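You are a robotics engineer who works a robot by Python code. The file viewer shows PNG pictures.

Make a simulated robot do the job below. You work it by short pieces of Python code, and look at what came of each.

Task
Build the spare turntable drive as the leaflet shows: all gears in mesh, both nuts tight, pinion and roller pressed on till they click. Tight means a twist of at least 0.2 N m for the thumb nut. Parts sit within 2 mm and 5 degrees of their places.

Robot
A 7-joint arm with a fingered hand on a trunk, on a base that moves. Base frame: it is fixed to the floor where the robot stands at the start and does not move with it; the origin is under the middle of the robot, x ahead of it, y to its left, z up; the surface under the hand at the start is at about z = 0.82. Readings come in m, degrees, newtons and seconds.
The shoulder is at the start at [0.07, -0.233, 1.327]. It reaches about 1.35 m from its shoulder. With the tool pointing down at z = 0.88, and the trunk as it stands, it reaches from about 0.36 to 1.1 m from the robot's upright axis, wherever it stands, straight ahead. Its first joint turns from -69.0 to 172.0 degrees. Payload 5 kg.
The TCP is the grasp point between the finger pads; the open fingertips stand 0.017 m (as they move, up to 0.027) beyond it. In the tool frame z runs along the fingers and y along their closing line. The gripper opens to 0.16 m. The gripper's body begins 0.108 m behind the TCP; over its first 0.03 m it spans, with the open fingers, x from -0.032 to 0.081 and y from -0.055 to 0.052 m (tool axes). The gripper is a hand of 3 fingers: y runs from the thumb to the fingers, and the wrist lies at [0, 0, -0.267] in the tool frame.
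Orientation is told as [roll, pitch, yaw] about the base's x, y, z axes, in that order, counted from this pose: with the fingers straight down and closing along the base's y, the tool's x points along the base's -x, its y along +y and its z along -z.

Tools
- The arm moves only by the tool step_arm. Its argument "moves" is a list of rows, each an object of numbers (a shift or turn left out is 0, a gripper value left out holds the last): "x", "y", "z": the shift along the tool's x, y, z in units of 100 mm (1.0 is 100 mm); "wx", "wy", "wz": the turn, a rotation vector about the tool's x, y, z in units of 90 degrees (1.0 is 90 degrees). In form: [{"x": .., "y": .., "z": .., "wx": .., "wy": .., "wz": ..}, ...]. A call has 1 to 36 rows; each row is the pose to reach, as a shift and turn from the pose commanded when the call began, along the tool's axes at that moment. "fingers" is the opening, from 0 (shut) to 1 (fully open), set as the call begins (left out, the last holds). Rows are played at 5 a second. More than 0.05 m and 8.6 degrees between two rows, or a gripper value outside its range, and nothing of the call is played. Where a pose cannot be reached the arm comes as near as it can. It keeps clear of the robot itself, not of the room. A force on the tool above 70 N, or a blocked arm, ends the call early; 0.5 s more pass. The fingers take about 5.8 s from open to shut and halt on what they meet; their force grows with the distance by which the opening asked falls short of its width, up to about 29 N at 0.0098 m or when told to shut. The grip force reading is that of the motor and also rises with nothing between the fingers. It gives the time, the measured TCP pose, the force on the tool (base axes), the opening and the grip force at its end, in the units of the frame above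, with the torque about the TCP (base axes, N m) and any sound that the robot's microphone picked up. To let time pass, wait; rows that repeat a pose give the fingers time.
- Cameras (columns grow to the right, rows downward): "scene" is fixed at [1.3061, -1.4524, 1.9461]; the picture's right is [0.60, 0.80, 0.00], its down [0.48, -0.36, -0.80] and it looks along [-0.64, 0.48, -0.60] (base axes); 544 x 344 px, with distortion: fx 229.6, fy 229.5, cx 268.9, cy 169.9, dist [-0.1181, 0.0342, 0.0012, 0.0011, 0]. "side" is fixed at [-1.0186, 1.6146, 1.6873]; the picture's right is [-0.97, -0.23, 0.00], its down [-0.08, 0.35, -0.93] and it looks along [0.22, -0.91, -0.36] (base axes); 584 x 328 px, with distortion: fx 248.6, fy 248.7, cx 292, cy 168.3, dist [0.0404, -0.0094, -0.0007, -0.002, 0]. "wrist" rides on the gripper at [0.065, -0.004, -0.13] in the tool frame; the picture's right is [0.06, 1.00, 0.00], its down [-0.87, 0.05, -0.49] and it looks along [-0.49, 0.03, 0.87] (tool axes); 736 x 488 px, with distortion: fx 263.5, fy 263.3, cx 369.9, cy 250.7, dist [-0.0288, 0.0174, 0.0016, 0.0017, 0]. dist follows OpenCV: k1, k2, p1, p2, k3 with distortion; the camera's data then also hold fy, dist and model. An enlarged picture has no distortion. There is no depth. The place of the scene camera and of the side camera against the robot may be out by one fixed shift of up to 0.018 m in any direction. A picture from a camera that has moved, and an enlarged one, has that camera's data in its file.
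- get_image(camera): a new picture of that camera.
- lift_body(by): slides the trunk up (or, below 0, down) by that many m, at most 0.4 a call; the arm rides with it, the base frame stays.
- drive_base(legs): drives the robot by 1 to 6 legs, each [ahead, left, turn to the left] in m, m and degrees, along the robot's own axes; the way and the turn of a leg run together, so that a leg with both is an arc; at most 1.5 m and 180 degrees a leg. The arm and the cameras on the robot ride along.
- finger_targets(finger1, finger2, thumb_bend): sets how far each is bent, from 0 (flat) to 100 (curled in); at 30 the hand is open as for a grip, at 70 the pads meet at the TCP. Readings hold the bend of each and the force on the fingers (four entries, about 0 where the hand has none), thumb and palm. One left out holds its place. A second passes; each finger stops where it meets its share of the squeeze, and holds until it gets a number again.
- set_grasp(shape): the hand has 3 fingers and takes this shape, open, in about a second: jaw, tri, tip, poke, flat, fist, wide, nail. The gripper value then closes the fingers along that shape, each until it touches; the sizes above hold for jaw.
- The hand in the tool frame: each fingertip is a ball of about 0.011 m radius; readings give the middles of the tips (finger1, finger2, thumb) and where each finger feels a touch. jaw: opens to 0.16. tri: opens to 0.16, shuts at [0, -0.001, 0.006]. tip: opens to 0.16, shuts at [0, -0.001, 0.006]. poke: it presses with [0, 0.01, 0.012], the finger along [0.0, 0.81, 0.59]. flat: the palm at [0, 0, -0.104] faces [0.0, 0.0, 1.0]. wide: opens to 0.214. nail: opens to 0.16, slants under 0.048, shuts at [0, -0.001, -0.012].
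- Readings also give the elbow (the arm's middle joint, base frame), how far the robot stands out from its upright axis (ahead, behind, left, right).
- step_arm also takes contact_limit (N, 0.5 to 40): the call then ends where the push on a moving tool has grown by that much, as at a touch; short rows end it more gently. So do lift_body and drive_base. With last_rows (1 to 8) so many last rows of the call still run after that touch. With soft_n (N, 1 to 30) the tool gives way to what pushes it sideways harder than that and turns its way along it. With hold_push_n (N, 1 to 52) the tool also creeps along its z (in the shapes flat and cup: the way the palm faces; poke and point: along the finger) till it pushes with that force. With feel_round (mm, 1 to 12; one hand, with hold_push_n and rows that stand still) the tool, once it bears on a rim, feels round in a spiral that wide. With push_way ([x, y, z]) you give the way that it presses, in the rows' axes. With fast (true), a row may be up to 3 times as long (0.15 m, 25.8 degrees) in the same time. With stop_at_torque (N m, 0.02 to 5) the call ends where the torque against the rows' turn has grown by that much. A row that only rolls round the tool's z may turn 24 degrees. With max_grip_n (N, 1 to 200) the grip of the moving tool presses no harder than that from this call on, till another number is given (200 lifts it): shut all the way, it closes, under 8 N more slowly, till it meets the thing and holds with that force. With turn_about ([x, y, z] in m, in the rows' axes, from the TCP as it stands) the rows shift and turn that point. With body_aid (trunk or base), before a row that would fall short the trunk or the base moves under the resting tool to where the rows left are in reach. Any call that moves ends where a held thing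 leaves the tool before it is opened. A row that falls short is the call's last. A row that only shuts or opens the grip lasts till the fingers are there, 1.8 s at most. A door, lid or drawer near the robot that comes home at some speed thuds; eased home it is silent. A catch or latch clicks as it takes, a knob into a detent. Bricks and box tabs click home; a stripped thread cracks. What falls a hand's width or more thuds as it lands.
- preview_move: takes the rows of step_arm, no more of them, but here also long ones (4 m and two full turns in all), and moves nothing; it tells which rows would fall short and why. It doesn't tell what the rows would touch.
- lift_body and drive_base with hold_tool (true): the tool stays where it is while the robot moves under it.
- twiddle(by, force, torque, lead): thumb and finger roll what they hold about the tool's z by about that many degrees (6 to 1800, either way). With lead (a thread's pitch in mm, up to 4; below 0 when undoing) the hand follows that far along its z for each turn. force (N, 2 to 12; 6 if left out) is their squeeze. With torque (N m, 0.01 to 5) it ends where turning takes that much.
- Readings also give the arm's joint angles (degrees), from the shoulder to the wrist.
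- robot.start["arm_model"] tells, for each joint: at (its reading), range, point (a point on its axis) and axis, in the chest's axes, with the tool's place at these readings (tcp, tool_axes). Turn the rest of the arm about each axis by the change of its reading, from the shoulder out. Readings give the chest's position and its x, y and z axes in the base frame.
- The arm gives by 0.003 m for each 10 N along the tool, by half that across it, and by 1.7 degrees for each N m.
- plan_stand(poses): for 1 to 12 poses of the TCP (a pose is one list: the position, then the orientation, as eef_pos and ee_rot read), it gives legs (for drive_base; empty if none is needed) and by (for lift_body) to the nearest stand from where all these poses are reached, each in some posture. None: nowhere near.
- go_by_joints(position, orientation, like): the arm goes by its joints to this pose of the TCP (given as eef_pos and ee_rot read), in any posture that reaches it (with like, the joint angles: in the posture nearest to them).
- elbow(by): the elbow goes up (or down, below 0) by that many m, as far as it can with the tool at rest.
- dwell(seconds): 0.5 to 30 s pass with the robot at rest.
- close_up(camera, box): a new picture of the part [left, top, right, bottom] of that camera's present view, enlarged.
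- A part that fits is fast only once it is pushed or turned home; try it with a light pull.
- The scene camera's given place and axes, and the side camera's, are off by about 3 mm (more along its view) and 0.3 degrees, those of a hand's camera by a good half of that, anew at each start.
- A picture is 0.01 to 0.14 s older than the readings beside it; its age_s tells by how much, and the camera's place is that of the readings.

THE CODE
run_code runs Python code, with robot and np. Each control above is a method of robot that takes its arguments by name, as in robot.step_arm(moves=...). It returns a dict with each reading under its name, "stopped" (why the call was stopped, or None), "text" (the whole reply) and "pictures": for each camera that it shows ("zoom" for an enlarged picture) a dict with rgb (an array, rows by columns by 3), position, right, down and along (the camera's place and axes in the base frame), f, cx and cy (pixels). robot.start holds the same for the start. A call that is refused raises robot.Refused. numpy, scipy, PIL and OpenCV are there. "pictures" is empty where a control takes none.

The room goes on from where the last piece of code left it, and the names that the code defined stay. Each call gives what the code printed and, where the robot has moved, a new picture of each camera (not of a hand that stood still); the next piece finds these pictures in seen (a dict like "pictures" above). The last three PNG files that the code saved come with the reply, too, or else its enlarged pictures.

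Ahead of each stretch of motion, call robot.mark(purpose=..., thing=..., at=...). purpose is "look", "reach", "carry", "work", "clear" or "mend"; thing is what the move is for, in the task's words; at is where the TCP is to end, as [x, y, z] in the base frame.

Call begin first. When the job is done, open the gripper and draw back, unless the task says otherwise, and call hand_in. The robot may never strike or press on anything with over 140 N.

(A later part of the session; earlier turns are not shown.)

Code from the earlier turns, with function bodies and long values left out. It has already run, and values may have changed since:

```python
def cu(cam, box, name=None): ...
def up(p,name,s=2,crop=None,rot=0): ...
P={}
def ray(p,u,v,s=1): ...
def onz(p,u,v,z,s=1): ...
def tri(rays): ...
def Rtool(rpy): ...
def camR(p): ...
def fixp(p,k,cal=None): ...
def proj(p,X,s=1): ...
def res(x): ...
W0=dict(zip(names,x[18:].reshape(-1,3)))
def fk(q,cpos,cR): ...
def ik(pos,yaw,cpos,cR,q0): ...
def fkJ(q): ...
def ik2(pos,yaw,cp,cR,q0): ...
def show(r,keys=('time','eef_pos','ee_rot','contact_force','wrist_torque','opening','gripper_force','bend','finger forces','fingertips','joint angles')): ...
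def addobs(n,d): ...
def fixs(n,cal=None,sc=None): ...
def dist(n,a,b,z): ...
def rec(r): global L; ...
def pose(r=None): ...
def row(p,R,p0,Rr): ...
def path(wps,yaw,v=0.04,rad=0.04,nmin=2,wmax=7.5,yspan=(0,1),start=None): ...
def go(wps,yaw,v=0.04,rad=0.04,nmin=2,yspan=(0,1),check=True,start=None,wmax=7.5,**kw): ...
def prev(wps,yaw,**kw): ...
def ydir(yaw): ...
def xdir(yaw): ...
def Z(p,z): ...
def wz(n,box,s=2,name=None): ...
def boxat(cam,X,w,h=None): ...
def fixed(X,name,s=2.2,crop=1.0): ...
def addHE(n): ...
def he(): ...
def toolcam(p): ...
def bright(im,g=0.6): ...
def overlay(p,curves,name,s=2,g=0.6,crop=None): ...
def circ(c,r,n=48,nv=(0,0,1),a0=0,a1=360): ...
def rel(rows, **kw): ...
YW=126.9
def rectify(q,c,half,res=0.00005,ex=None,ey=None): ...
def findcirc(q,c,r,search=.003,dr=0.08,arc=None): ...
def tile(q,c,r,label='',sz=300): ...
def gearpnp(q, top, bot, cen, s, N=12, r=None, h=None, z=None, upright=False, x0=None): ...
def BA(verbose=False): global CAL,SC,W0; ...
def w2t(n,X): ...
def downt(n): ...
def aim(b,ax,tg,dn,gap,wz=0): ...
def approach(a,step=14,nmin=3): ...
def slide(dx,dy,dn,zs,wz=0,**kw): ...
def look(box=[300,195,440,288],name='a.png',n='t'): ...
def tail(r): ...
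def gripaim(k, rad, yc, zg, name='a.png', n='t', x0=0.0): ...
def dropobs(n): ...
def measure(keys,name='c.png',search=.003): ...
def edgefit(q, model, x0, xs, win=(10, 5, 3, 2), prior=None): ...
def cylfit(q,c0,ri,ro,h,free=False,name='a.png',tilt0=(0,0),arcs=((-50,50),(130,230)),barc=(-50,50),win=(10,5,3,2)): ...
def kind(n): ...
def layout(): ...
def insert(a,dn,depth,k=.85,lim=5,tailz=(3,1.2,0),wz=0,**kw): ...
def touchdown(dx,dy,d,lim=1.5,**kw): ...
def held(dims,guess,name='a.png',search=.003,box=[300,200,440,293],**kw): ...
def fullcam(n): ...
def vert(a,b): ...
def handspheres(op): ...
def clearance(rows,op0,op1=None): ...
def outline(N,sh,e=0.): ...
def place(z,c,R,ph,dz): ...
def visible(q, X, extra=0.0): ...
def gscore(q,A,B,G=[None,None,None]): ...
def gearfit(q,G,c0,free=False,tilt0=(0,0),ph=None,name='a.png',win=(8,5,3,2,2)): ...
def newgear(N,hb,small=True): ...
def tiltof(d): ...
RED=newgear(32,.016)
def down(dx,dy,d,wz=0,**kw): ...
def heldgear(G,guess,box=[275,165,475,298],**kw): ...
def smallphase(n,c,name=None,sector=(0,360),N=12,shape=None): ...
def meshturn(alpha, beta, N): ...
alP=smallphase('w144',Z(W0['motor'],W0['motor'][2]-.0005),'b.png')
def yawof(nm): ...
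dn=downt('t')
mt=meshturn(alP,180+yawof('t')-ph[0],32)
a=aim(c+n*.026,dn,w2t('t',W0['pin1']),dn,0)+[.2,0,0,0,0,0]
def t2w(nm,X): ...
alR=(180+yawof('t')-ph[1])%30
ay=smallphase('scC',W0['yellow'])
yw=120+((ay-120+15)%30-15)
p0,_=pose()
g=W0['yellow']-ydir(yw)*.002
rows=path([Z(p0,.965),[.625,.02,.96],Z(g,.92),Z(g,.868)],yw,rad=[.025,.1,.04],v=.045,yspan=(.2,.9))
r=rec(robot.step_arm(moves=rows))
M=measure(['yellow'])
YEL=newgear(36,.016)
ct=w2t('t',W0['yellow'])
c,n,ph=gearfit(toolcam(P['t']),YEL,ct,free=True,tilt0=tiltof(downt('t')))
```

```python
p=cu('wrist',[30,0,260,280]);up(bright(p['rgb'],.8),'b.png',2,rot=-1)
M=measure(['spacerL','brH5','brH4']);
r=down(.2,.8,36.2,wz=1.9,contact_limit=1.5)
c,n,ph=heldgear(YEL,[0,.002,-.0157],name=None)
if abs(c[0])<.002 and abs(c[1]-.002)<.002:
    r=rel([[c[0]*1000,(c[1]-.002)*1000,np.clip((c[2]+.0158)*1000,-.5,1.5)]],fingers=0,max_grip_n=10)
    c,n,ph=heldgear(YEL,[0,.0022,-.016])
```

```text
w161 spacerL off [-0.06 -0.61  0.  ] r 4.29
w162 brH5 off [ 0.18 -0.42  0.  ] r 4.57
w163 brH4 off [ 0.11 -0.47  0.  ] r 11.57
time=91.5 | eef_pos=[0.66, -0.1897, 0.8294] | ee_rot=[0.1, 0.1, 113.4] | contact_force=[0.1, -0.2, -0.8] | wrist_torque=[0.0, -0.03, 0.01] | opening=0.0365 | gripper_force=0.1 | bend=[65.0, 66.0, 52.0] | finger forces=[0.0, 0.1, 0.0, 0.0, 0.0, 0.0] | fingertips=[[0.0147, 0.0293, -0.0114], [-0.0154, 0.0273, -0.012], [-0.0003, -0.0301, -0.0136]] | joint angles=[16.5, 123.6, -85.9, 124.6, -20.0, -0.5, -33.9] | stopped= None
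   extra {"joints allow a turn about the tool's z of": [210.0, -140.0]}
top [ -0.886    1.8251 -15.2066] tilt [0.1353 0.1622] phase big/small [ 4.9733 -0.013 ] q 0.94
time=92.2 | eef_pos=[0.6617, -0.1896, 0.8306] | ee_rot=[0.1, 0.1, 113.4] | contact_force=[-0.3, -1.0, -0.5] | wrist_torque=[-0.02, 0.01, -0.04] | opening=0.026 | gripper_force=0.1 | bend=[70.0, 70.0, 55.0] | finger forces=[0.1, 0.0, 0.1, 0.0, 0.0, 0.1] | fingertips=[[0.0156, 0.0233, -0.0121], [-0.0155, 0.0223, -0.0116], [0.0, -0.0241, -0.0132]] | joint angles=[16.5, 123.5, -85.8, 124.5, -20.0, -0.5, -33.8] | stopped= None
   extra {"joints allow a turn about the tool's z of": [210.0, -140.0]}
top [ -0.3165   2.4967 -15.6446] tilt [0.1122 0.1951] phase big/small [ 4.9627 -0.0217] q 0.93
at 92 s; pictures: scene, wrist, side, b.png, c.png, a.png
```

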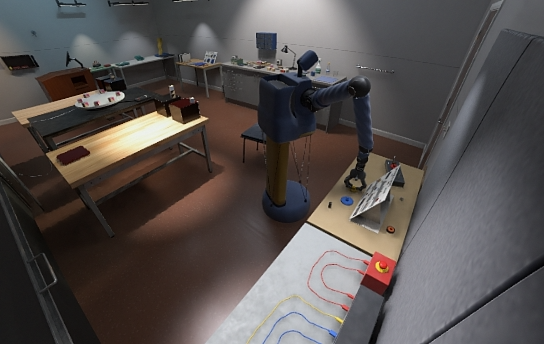

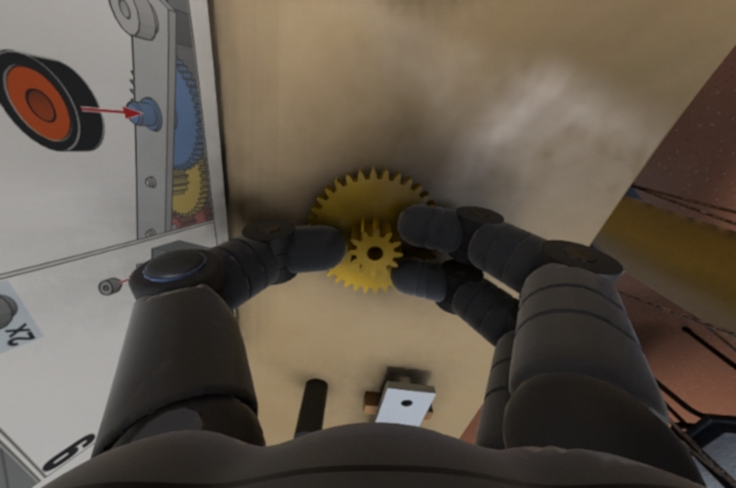

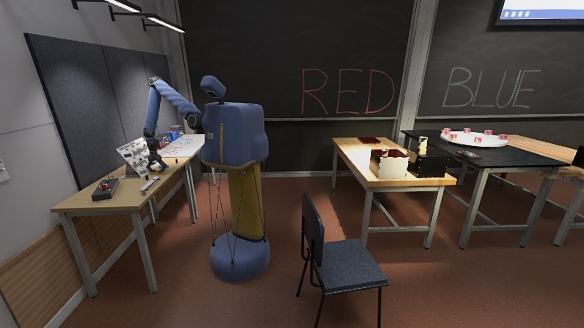

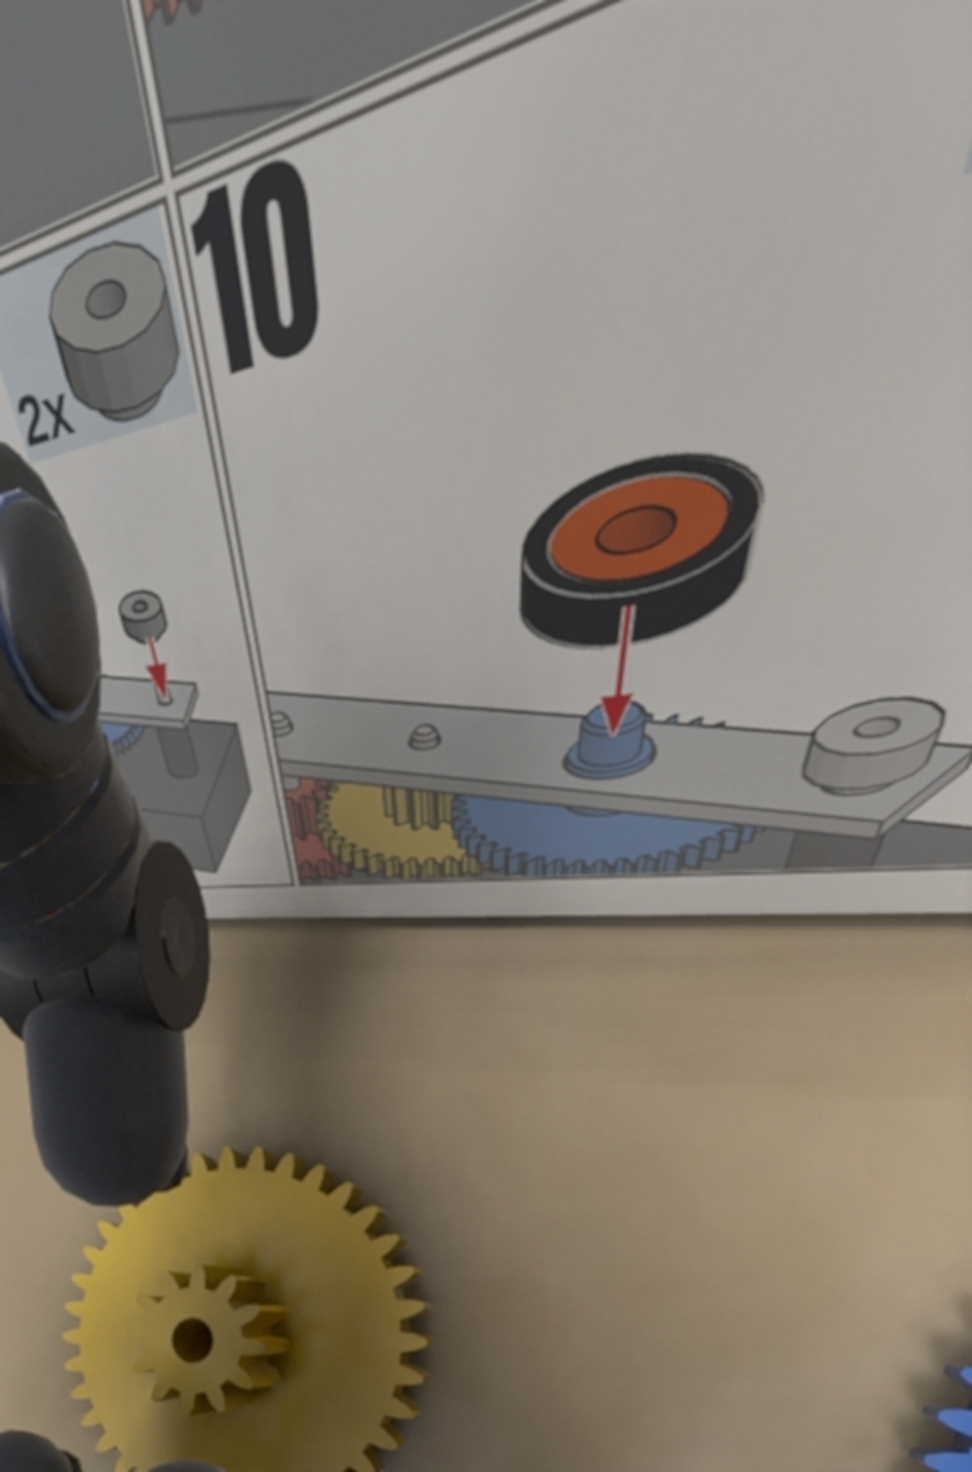

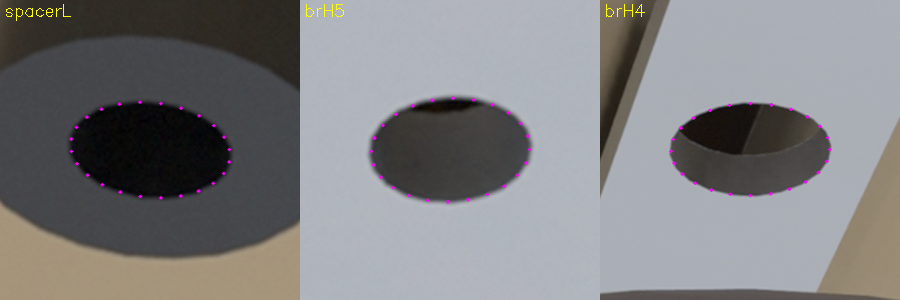

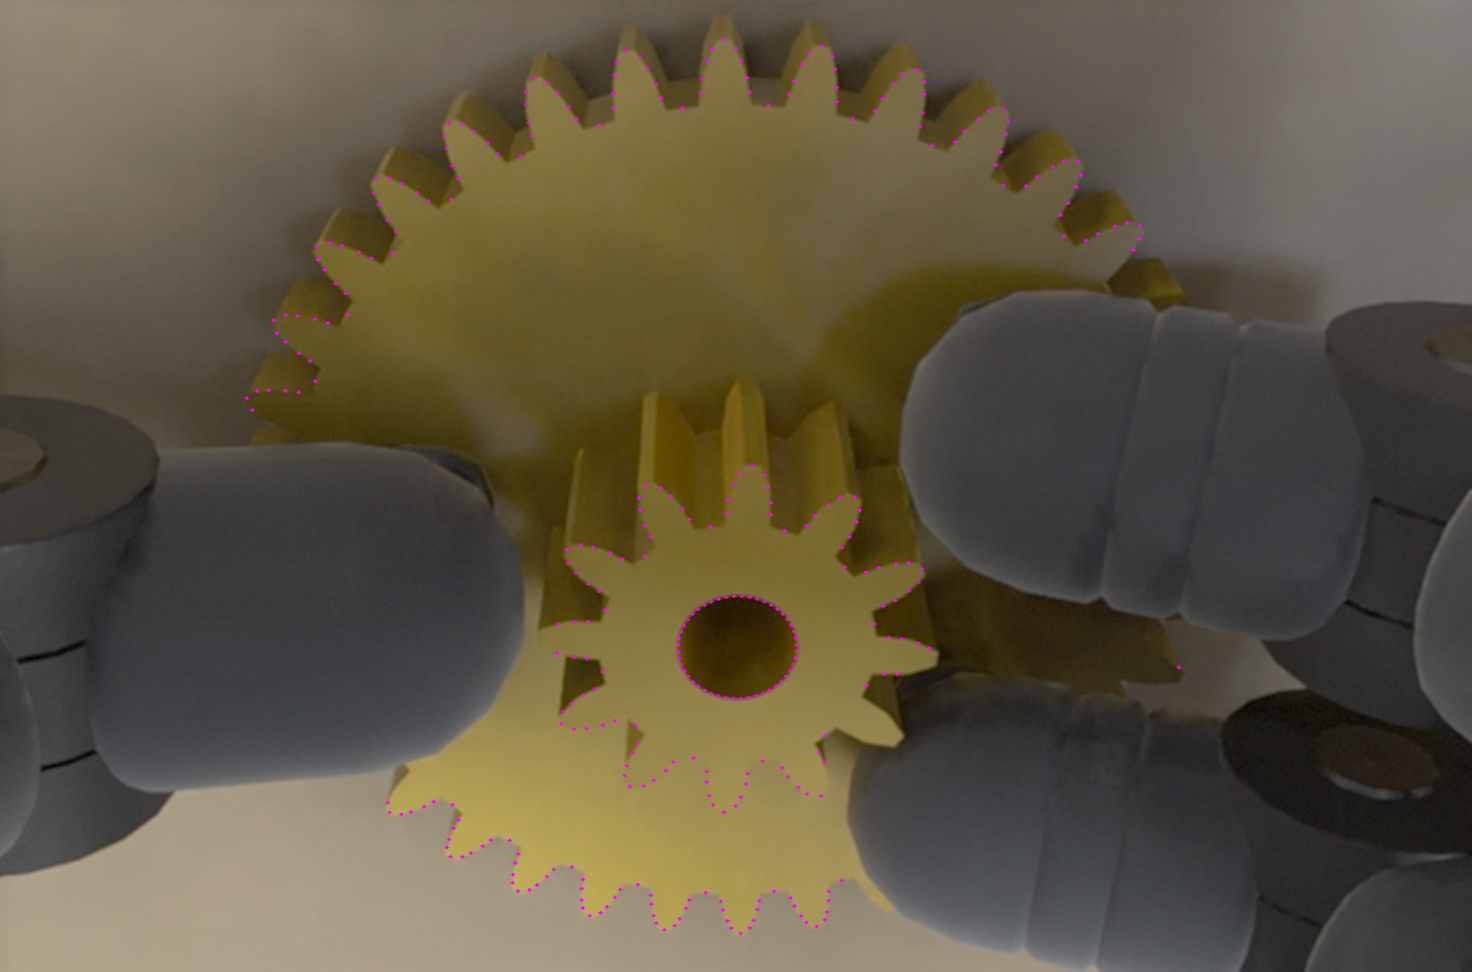

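```python
r=rel([[0,0,0]]*3,fingers=0,max_grip_n=10)
c,n,ph=heldgear(YEL,[0,.0022,-.016],name='b.png')
if r['gripper_force']>6 and n[2]>np.cos(np.radians(5)):
    yw=YW+meshturn(alR,180+YW-ph[0],36);print(yw)
    tg=W0['pin2']-ydir(yw)*.0016;p0,_=pose()
    rows=path([Z(p0,.92),[.64,.03,.965],Z(tg,.975),Z(tg,.946)],yw,rad=[.04,.1,.02],v=.04,yspan=(.3,.85));clearance(rows,.02)
    robot.mark(purpose='carry',thing='yellow gear',at=Z(tg,.893).tolist())
    r=rec(robot.step_arm(moves=rows));show(r)
    M=measure(['pin3','studA','brH3','brH2']);BA()
    c,n,ph=heldgear(YEL,c,tilt0=tiltof(n));dn=downt('t')
    mt=meshturn(alR,180+yawof('t')-ph[0],36)
    a=aim(c+n*.026,n,w2t('t',W0['pin2']),dn,.0025,wz=-mt);print(yawof('t'),mt,a)
```

```text
time=93.1 | eef_pos=[0.6617, -0.1897, 0.8304] | ee_rot=[0.1, 0.1, 113.4] | contact_force=[0.4, 0.3, 0.9] | wrist_torque=[0.03, 0.0, 0.01] | opening=0.0174 | gripper_force=10.1 | bend=[72.0, 72.0, 56.0] | finger forces=[3.6, 4.0, 0.0, 0.0, 6.7, 0.0] | fingertips=[[0.0157, 0.018, -0.0124], [-0.0145, 0.0168, -0.012], [0.0002, -0.0224, -0.0143]] | joint angles=[16.5, 123.5, -85.8, 124.5, -20.0, -0.6, -33.8] | stopped= None
   extra {'mean force': [-0.33, -0.21, 0.1], 'touch': [[0.0089, 0.0127, -0.0112], [-0.0092, 0.0124, -0.0121], [0.0004, -0.0124, -0.014]], "joints allow a turn about the tool's z of": [210.0, -140.0]}
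top [ -0.0012   2.0822 -16.3949] tilt [ 1.6335 -0.858 ] phase big/small [5.3093 0.3491] q 0.96
127.69104234598396
leaf [30, 41, 56, 67, 65, 63, 66, 80, 100, 119, 117, 120, 130, 147, 167, 173, 173] 
wall [344, 344, 344, 339, 332, 325, 318, 308, 293, 274, 250, 224, 196, 169, 145, 136, 136] 
pins [291, 289, 289, 272, 243, 215, 189, 166, 146, 126, 102, 78, 63, 49, 46, 34, 24] 
arm 155 q end [-24. 119. -11. 101. -49.  19. -29.]
time=97.7 | eef_pos=[0.7582, 0.2218, 0.9483] | ee_rot=[0.0, -0.4, 127.7] | contact_force=[0.2, 0.4, -1.0] | wrist_torque=[0.01, 0.0, -0.02] | opening=0.0166 | gripper_force=9.7 | bend=[72.0, 72.0, 56.0] | finger forces=[4.7, 4.9, 0.0, 0.1, 8.2, 0.0] | fingertips=[[0.0149, 0.0164, -0.0122], [-0.0145, 0.0168, -0.012], [-0.0007, -0.0218, -0.0144]] | joint angles=[-22.0, 120.7, -14.2, 102.5, -46.0, 19.7, -27.7] | stopped= None
   extra {'touch': [[0.0098, 0.0122, -0.0123], [-0.0091, 0.0119, -0.0124], [0.0004, -0.0116, -0.0136]], "joints allow a turn about the tool's z of": [210.0, -160.0]}
w164 pin3 off [-0.04 -0.07  0.  ] r 2.82
w165 studA off [ 0.48 -0.34  0.  ] r 3.02
w166 brH3 off [-0.27  0.33  0.  ] r 4.62
w167 brH2 off [-0.1  0.3  0. ] r 4.6
wrist [-0.4 -0.6 -0.5 -0.6  2.3 -0.1] sd [0.5 1.  1.5 1.1 1.2 1. ] worst [('studB', 'scA', 1.9), ('studB', 'sideB', 1.3), ('leafBR', 'sideA', 1.2)] last [ 0.   0.2 -0.3 -0.  -0.1 -1.6]
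top [ -0.0267   2.1466 -16.3001] tilt [ 1.3349 -0.1768] phase big/small [-4.741   0.3004] q 0.9
127.7264031119422 -0.08569617985074274 [-1.6172 -0.8685 13.6045  0.0955 -1.2564  0.5861]
at 98 s; pictures: scene, wrist, side, b.png, c.png, a.png
```

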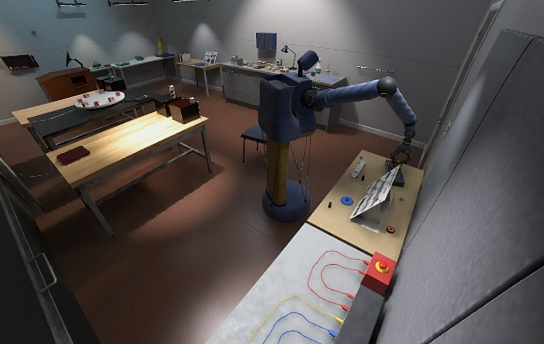

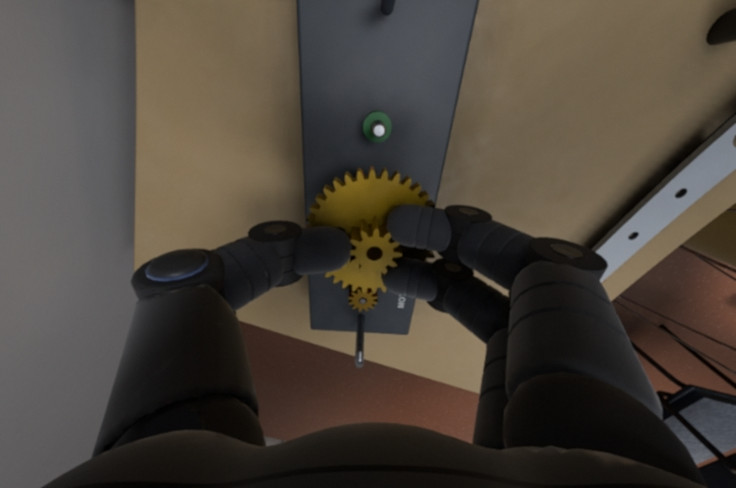

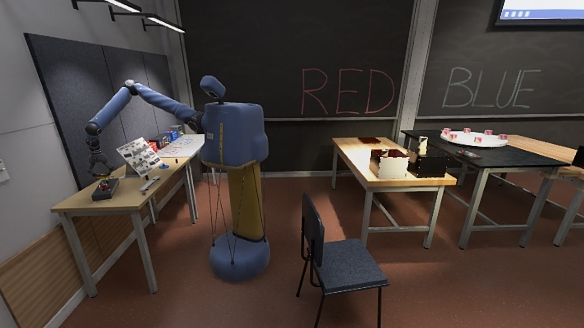

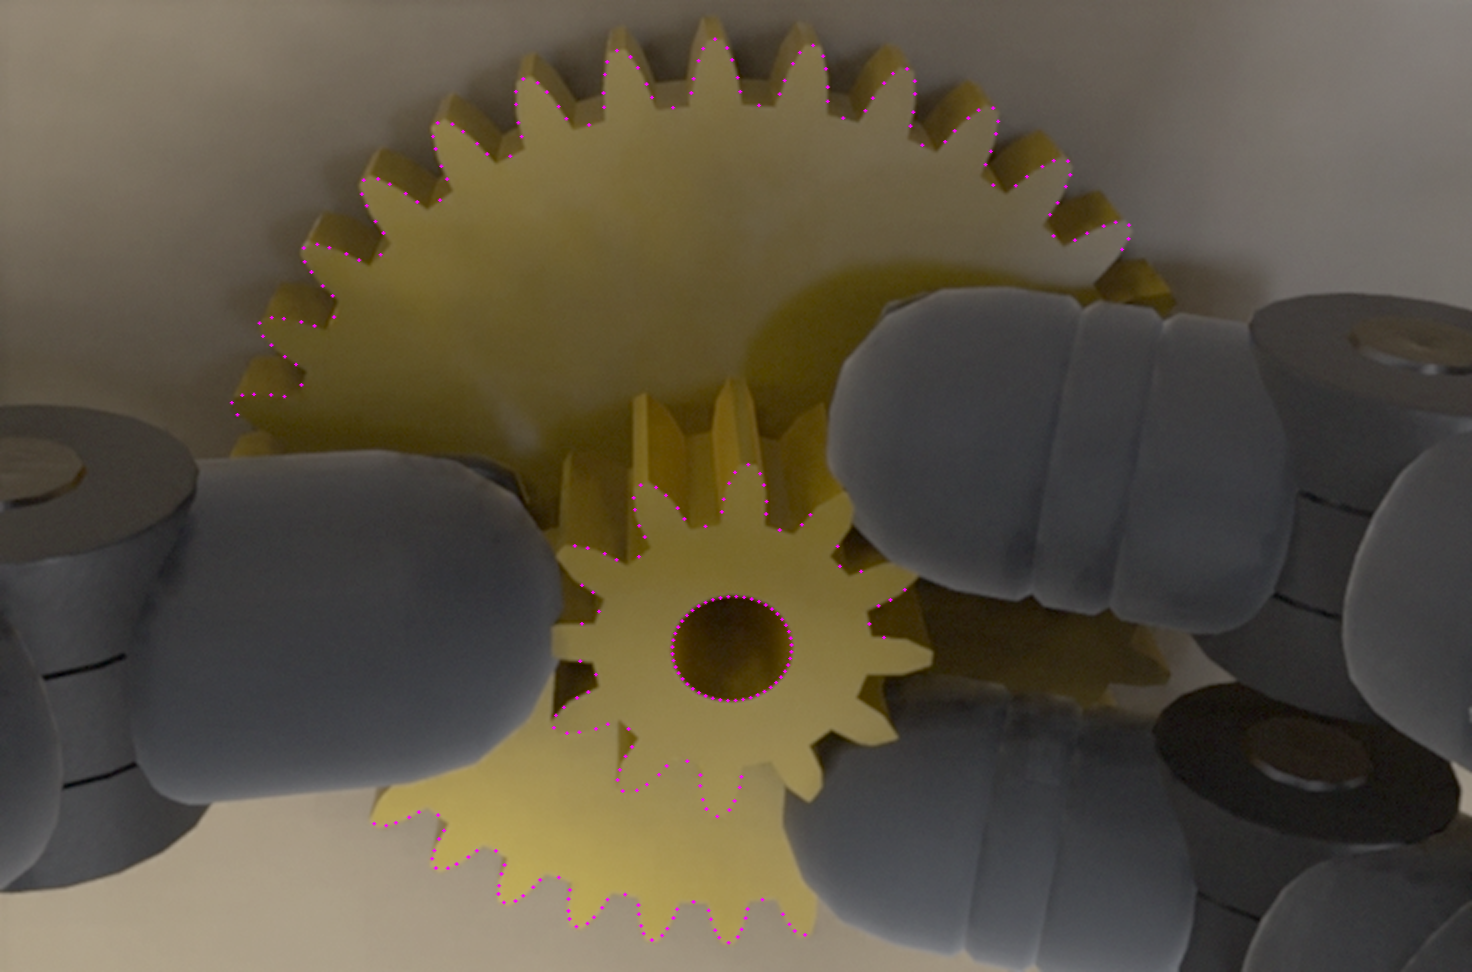

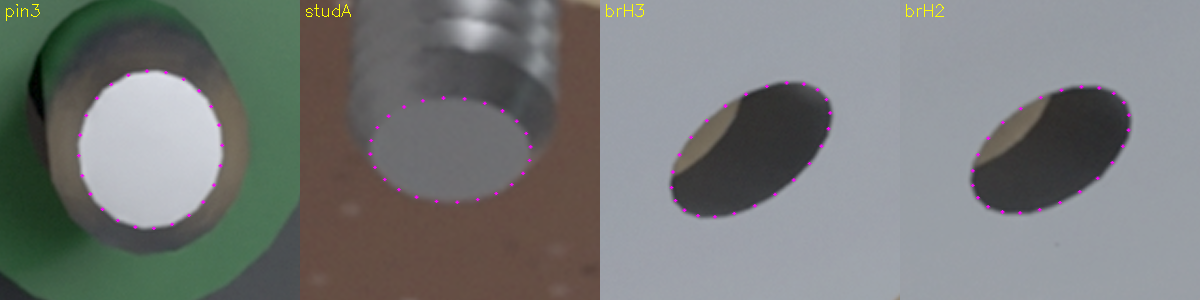

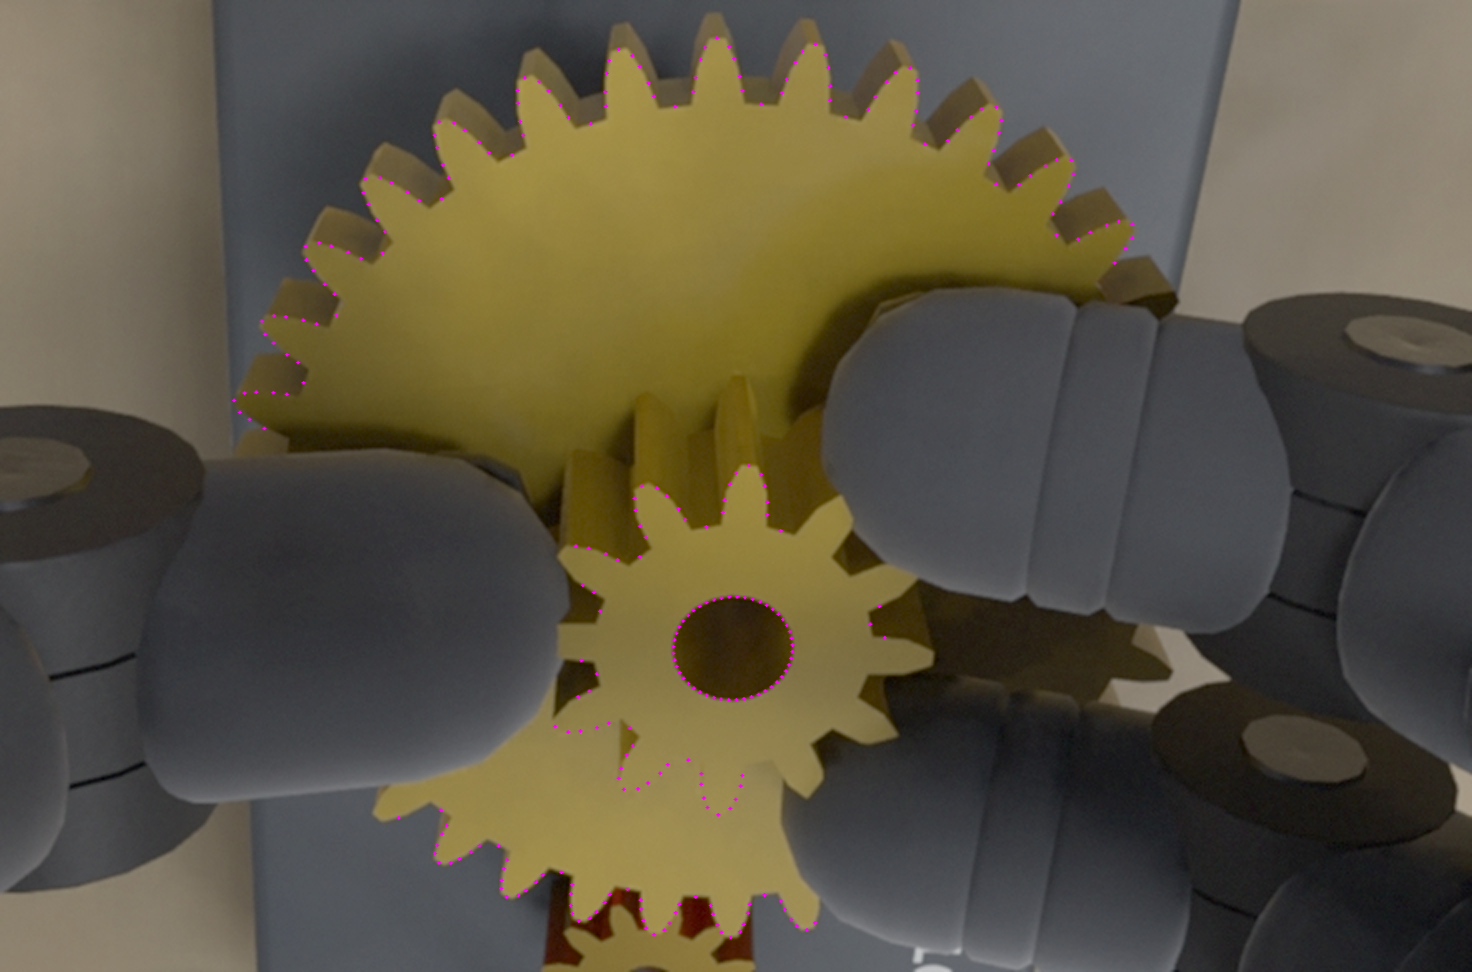

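```python
r=rel(approach(a,step=12))
M=measure(['pin3','studA','brH3']);BA()
c,n,ph=heldgear(YEL,c,tilt0=tiltof(n),name=None);dn=downt('t');mt=meshturn(alR,180+yawof('t')-ph[0],36)
a=aim(c+n*.026,dn,w2t('t',W0['pin2']),dn,0);print(mt,a)
if np.hypot(a[0],a[1])<1.6:
    r=insert(a,dn,38.5,lim=7,wz=-mt)
    look([275,185,475,318]);fixed(Z(W0['pin2'],.89),'b.png',crop=.5)
```

```text
time=98.8 | eef_pos=[0.7571, 0.224, 0.9344] | ee_rot=[1.1, 0.4, 127.7] | contact_force=[0.9, -0.2, -0.9] | wrist_torque=[-0.04, 0.01, -0.02] | opening=0.0161 | gripper_force=9.8 | bend=[72.0, 72.0, 56.0] | finger forces=[4.3, 4.4, 0.0, 0.0, 7.4, 0.0] | fingertips=[[0.0149, 0.0164, -0.0122], [-0.0145, 0.0168, -0.012], [-0.0002, -0.0218, -0.0137]] | joint angles=[-25.2, 120.9, -12.2, 101.6, -46.1, 20.0, -27.4] | stopped= None
   extra {'touch': [[0.0091, 0.0118, -0.0121], [-0.0086, 0.0115, -0.0121], [0.0003, -0.0119, -0.0134]], "joints allow a turn about the tool's z of": [210.0, -160.0]}
w168 pin3 off [0.44 0.59 0.  ] r 2.83
w169 studA off [0.62 0.34 0.  ] r 3.02
w170 brH3 off [1.07 0.94 0.  ] r 4.61
wrist [-0.4 -0.6 -0.5 -0.6  2.4 -0. ] sd [0.5 1.  1.5 1.1 1.2 1. ] worst [('studB', 'scA', 1.9), ('studB', 'sideB', 1.3), ('leafBR', 'sideA', 1.2)] last [ 0.5 -0.  -0.2  0.   0.7  0.4]
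top [ -0.0435   1.5296 -15.9493] tilt [-0.7798 -0.2059] phase big/small [-4.7549  0.244 ] q 0.91
-0.10192248346919541 [ 1.1252 -0.4437  3.948   0.      0.      0.    ]
time=101.6 | eef_pos=[0.7598, 0.2226, 0.8929] | ee_rot=[1.0, 0.4, 127.2] | contact_force=[-2.1, -1.1, 0.2] | wrist_torque=[0.05, -0.01, 0.0] | opening=0.016 | gripper_force=9.7 | bend=[72.0, 72.0, 56.0] | finger forces=[6.1, 6.2, 0.0, 0.0, 7.6, 0.0] | fingertips=[[0.0149, 0.0164, -0.0122], [-0.0145, 0.0168, -0.012], [-0.0002, -0.0218, -0.0137]] | joint angles=[-30.2, 119.0, -10.0, 100.3, -44.4, 17.8, -27.1] | stopped= None
   extra {'touch': [[0.0085, 0.0116, -0.0116], [-0.0097, 0.0107, -0.0125], [0.0003, -0.0125, -0.0129]], "joints allow a turn about the tool's z of": [210.0, -160.0]}
at 102 s; pictures: scene, wrist, side, c.png, a.png, b.png
```

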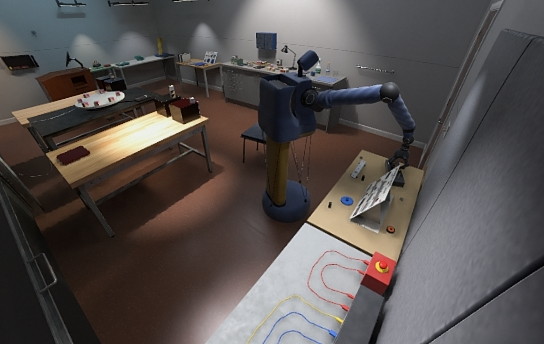

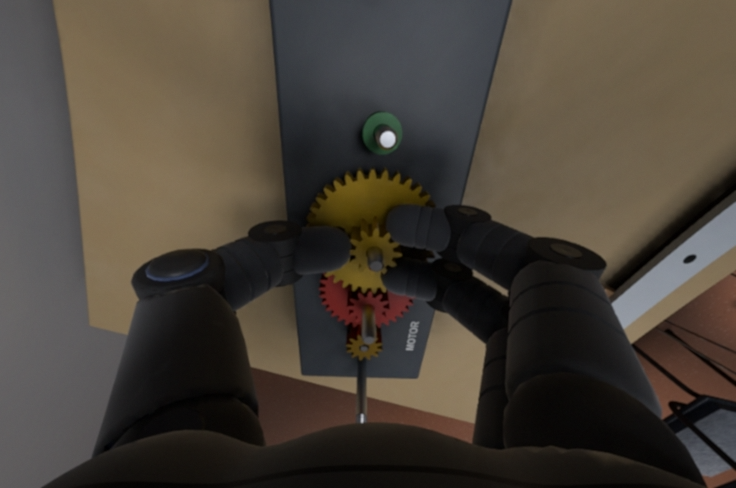

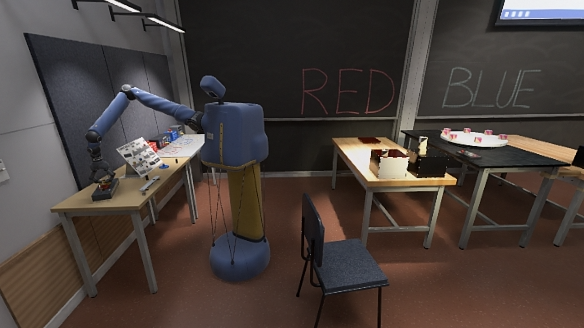

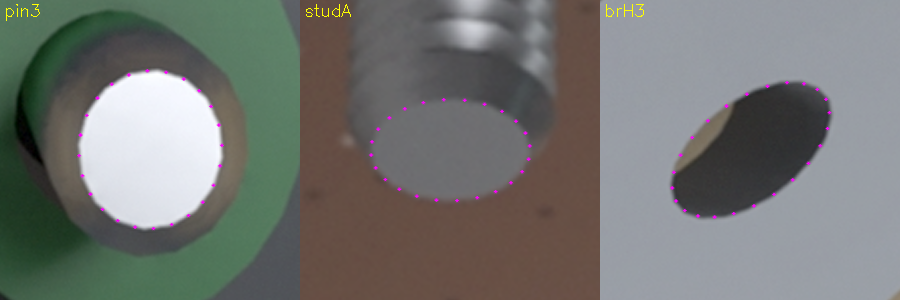

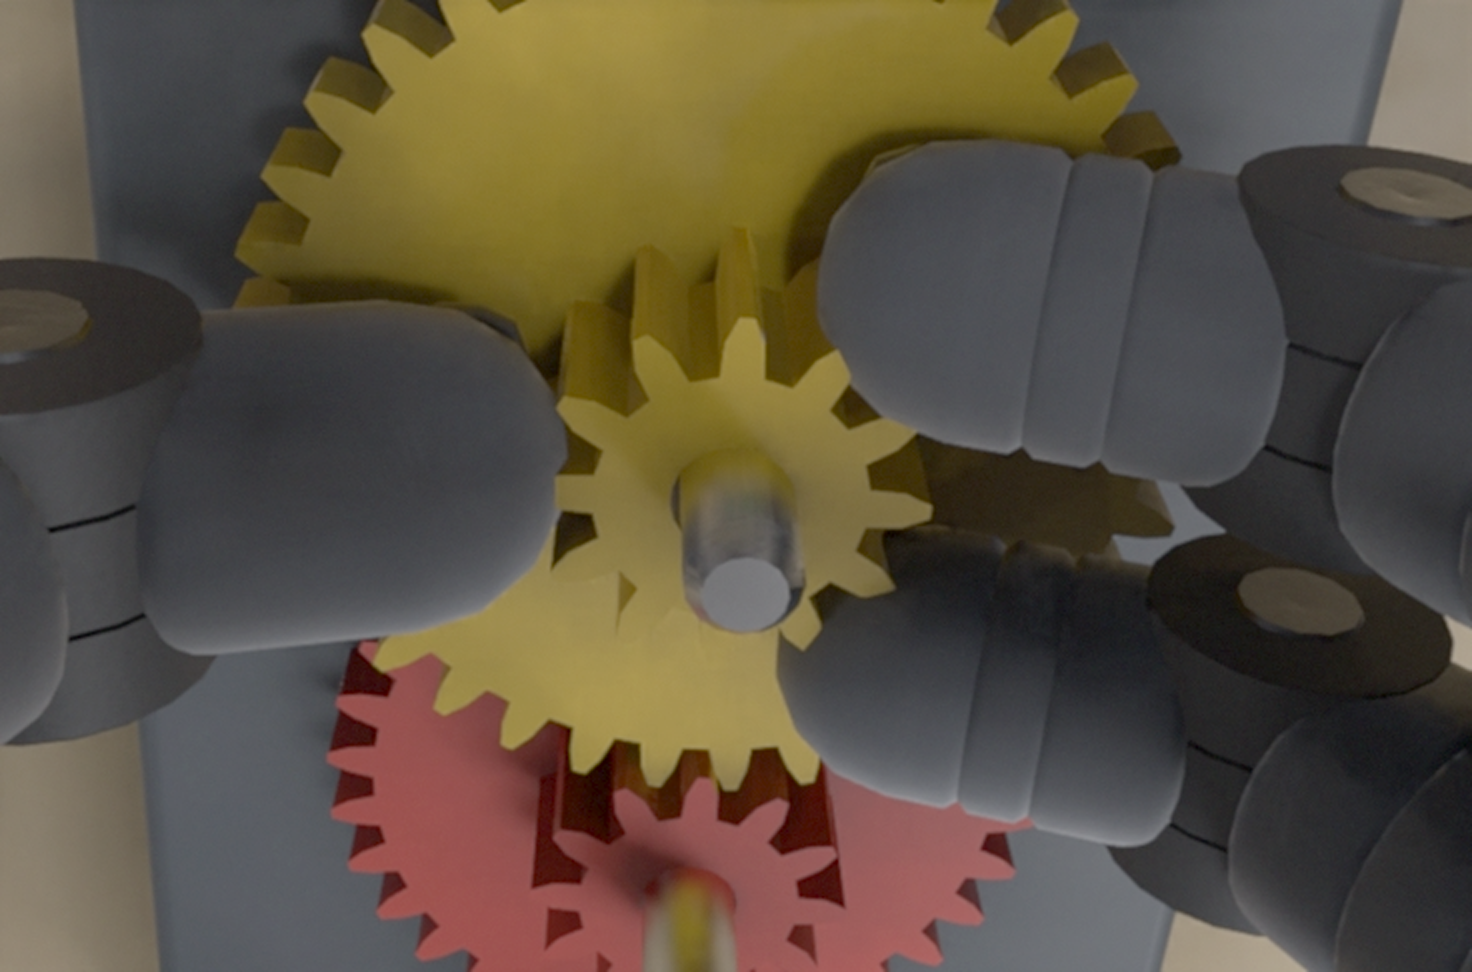

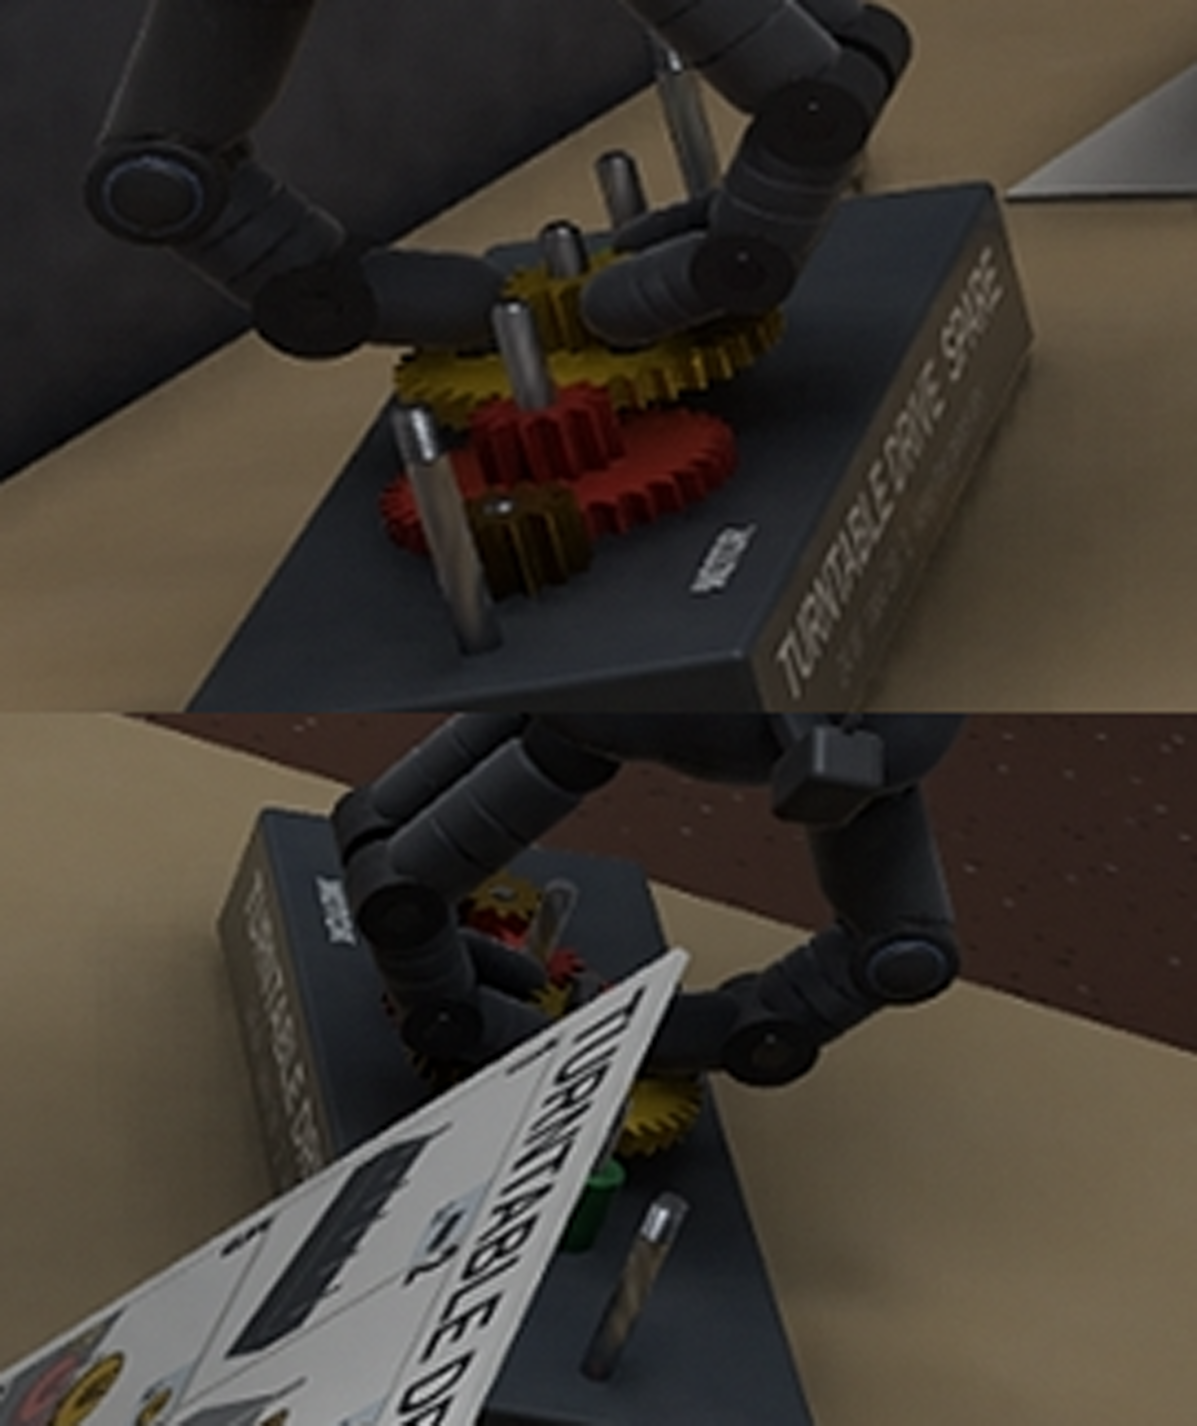

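```python
robot.mark(purpose='clear',thing='yellow gear',at=[0.7598,0.2226,0.96])
r=rel([[0,0,0]],fingers=0.034/0.16)
M=measure(['pin3','pin2','pin1'],'b.png');BA()
wz('t',[275,165,475,298]);c,n,ph=gearfit(toolcam(P['t']),YEL,w2t('t',Z(W0['pin2'],.9083)),tilt0=tiltof(downt('t')),name='b.png');print('yellow top',t2w('t',c),W0['pin2']);alY=(180+yawof('t')-ph[1])%30;print(alY)
yw=YW;p0,_=pose();g=W0['blue']-ydir(yw)*.002
rows=path([Z(p0,.965),[.615,.04,.96],Z(g,.93),Z(g,.875)],yw,rad=[.025,.1,.04],v=.045,yspan=(.2,.9));clearance(rows+[row(Z(g,.83),Rtool([0,0,yw]),*pose())],.034)
robot.mark(purpose='reach',thing='blue gear',at=Z(g,.831).tolist())
r=rec(robot.step_arm(moves=rows));show(r)
wz('t',[280,135,470,262]);up(bright(P['t']['rgb']),'a.png',2);addHE('t');print(w2t('t',W0['blue']),W0['blue'])
```

```text
time=103.0 | eef_pos=[0.7587, 0.2223, 0.8929] | ee_rot=[1.0, 0.4, 127.2] | contact_force=[-0.1, -0.1, 0.0] | wrist_torque=[0.01, 0.03, -0.01] | opening=0.0338 | gripper_force=0.0 | bend=[66.0, 66.0, 51.0] | finger forces=[0.0, 0.0, 0.1, 0.0, 0.0, 0.0] | fingertips=[[0.0151, 0.0278, -0.0118], [-0.0156, 0.0284, -0.0106], [0.0001, -0.0298, -0.0129]] | joint angles=[-30.3, 119.0, -10.0, 100.3, -44.4, 17.8, -27.1] | stopped= None
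   extra {'mean force': [-0.99, -0.27, 0.31], "joints allow a turn about the tool's z of": [210.0, -160.0]}
w171 pin3 off [ 0.27 -0.16  0.  ] r 2.81
w172 pin2 off [ 0.31 -0.18  0.  ] r 2.79
w173 pin1 off [ 0.41 -0.28  0.  ] r 2.82
wrist [-0.4 -0.6 -0.5 -0.7  2.4 -0. ] sd [0.5 1.  1.5 1.  1.2 1. ] worst [('studB', 'scA', 1.9), ('studB', 'sideB', 1.3), ('leafBR', 'sideA', 1.2)] last [ 0.1  0.2  0.  -0.5  0.1 -0.2]
top [  0.2912   2.4362 -15.2965] tilt [ 1.1056 -0.4499] phase big/small [ 4.4917 -0.516 ] q 0.89
yellow top [0.7579 0.2214 0.908 ] [0.7573 0.2216 0.9215]
7.713220857793033
leaf [177, 175, 168, 147, 134, 130, 130, 128, 102, 79, 66, 65, 65, 65, 64, 64, 54, 42, 36, 13] 
wall [133, 133, 142, 177, 212, 247, 279, 304, 319, 326, 328, 329, 331, 333, 334, 336, 337, 337, 337, 337] 
pins [12, 17, 37, 42, 58, 86, 117, 148, 168, 187, 209, 236, 268, 302, 338, 375, 398, 400, 400, 402] 
arm 148 q end [  25.  126. -104.  114.  -13.    8.  -60.]
time=107.8 | eef_pos=[0.7127, -0.3273, 0.8724] | ee_rot=[0.1, -0.4, 127.2] | contact_force=[-1.3, -0.6, 0.7] | wrist_torque=[-0.01, 0.04, 0.02] | opening=0.0344 | gripper_force=0.0 | bend=[66.0, 66.0, 52.0] | finger forces=[0.0, 0.0, 0.0, 0.0, 0.0, 0.0] | fingertips=[[0.0151, 0.0278, -0.0118], [-0.0156, 0.0284, -0.0106], [0.0003, -0.0283, -0.0132]] | joint angles=[21.0, 130.3, -100.5, 116.8, -13.0, 11.2, -59.8] | stopped= None
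   extra {"joints allow a turn about the tool's z of": [240.0, -120.0]}
[0.0009 0.0043 0.0178] [ 0.7111 -0.3308  0.8564]
at 108 s; pictures: scene, wrist, side, b.png, a.png
```

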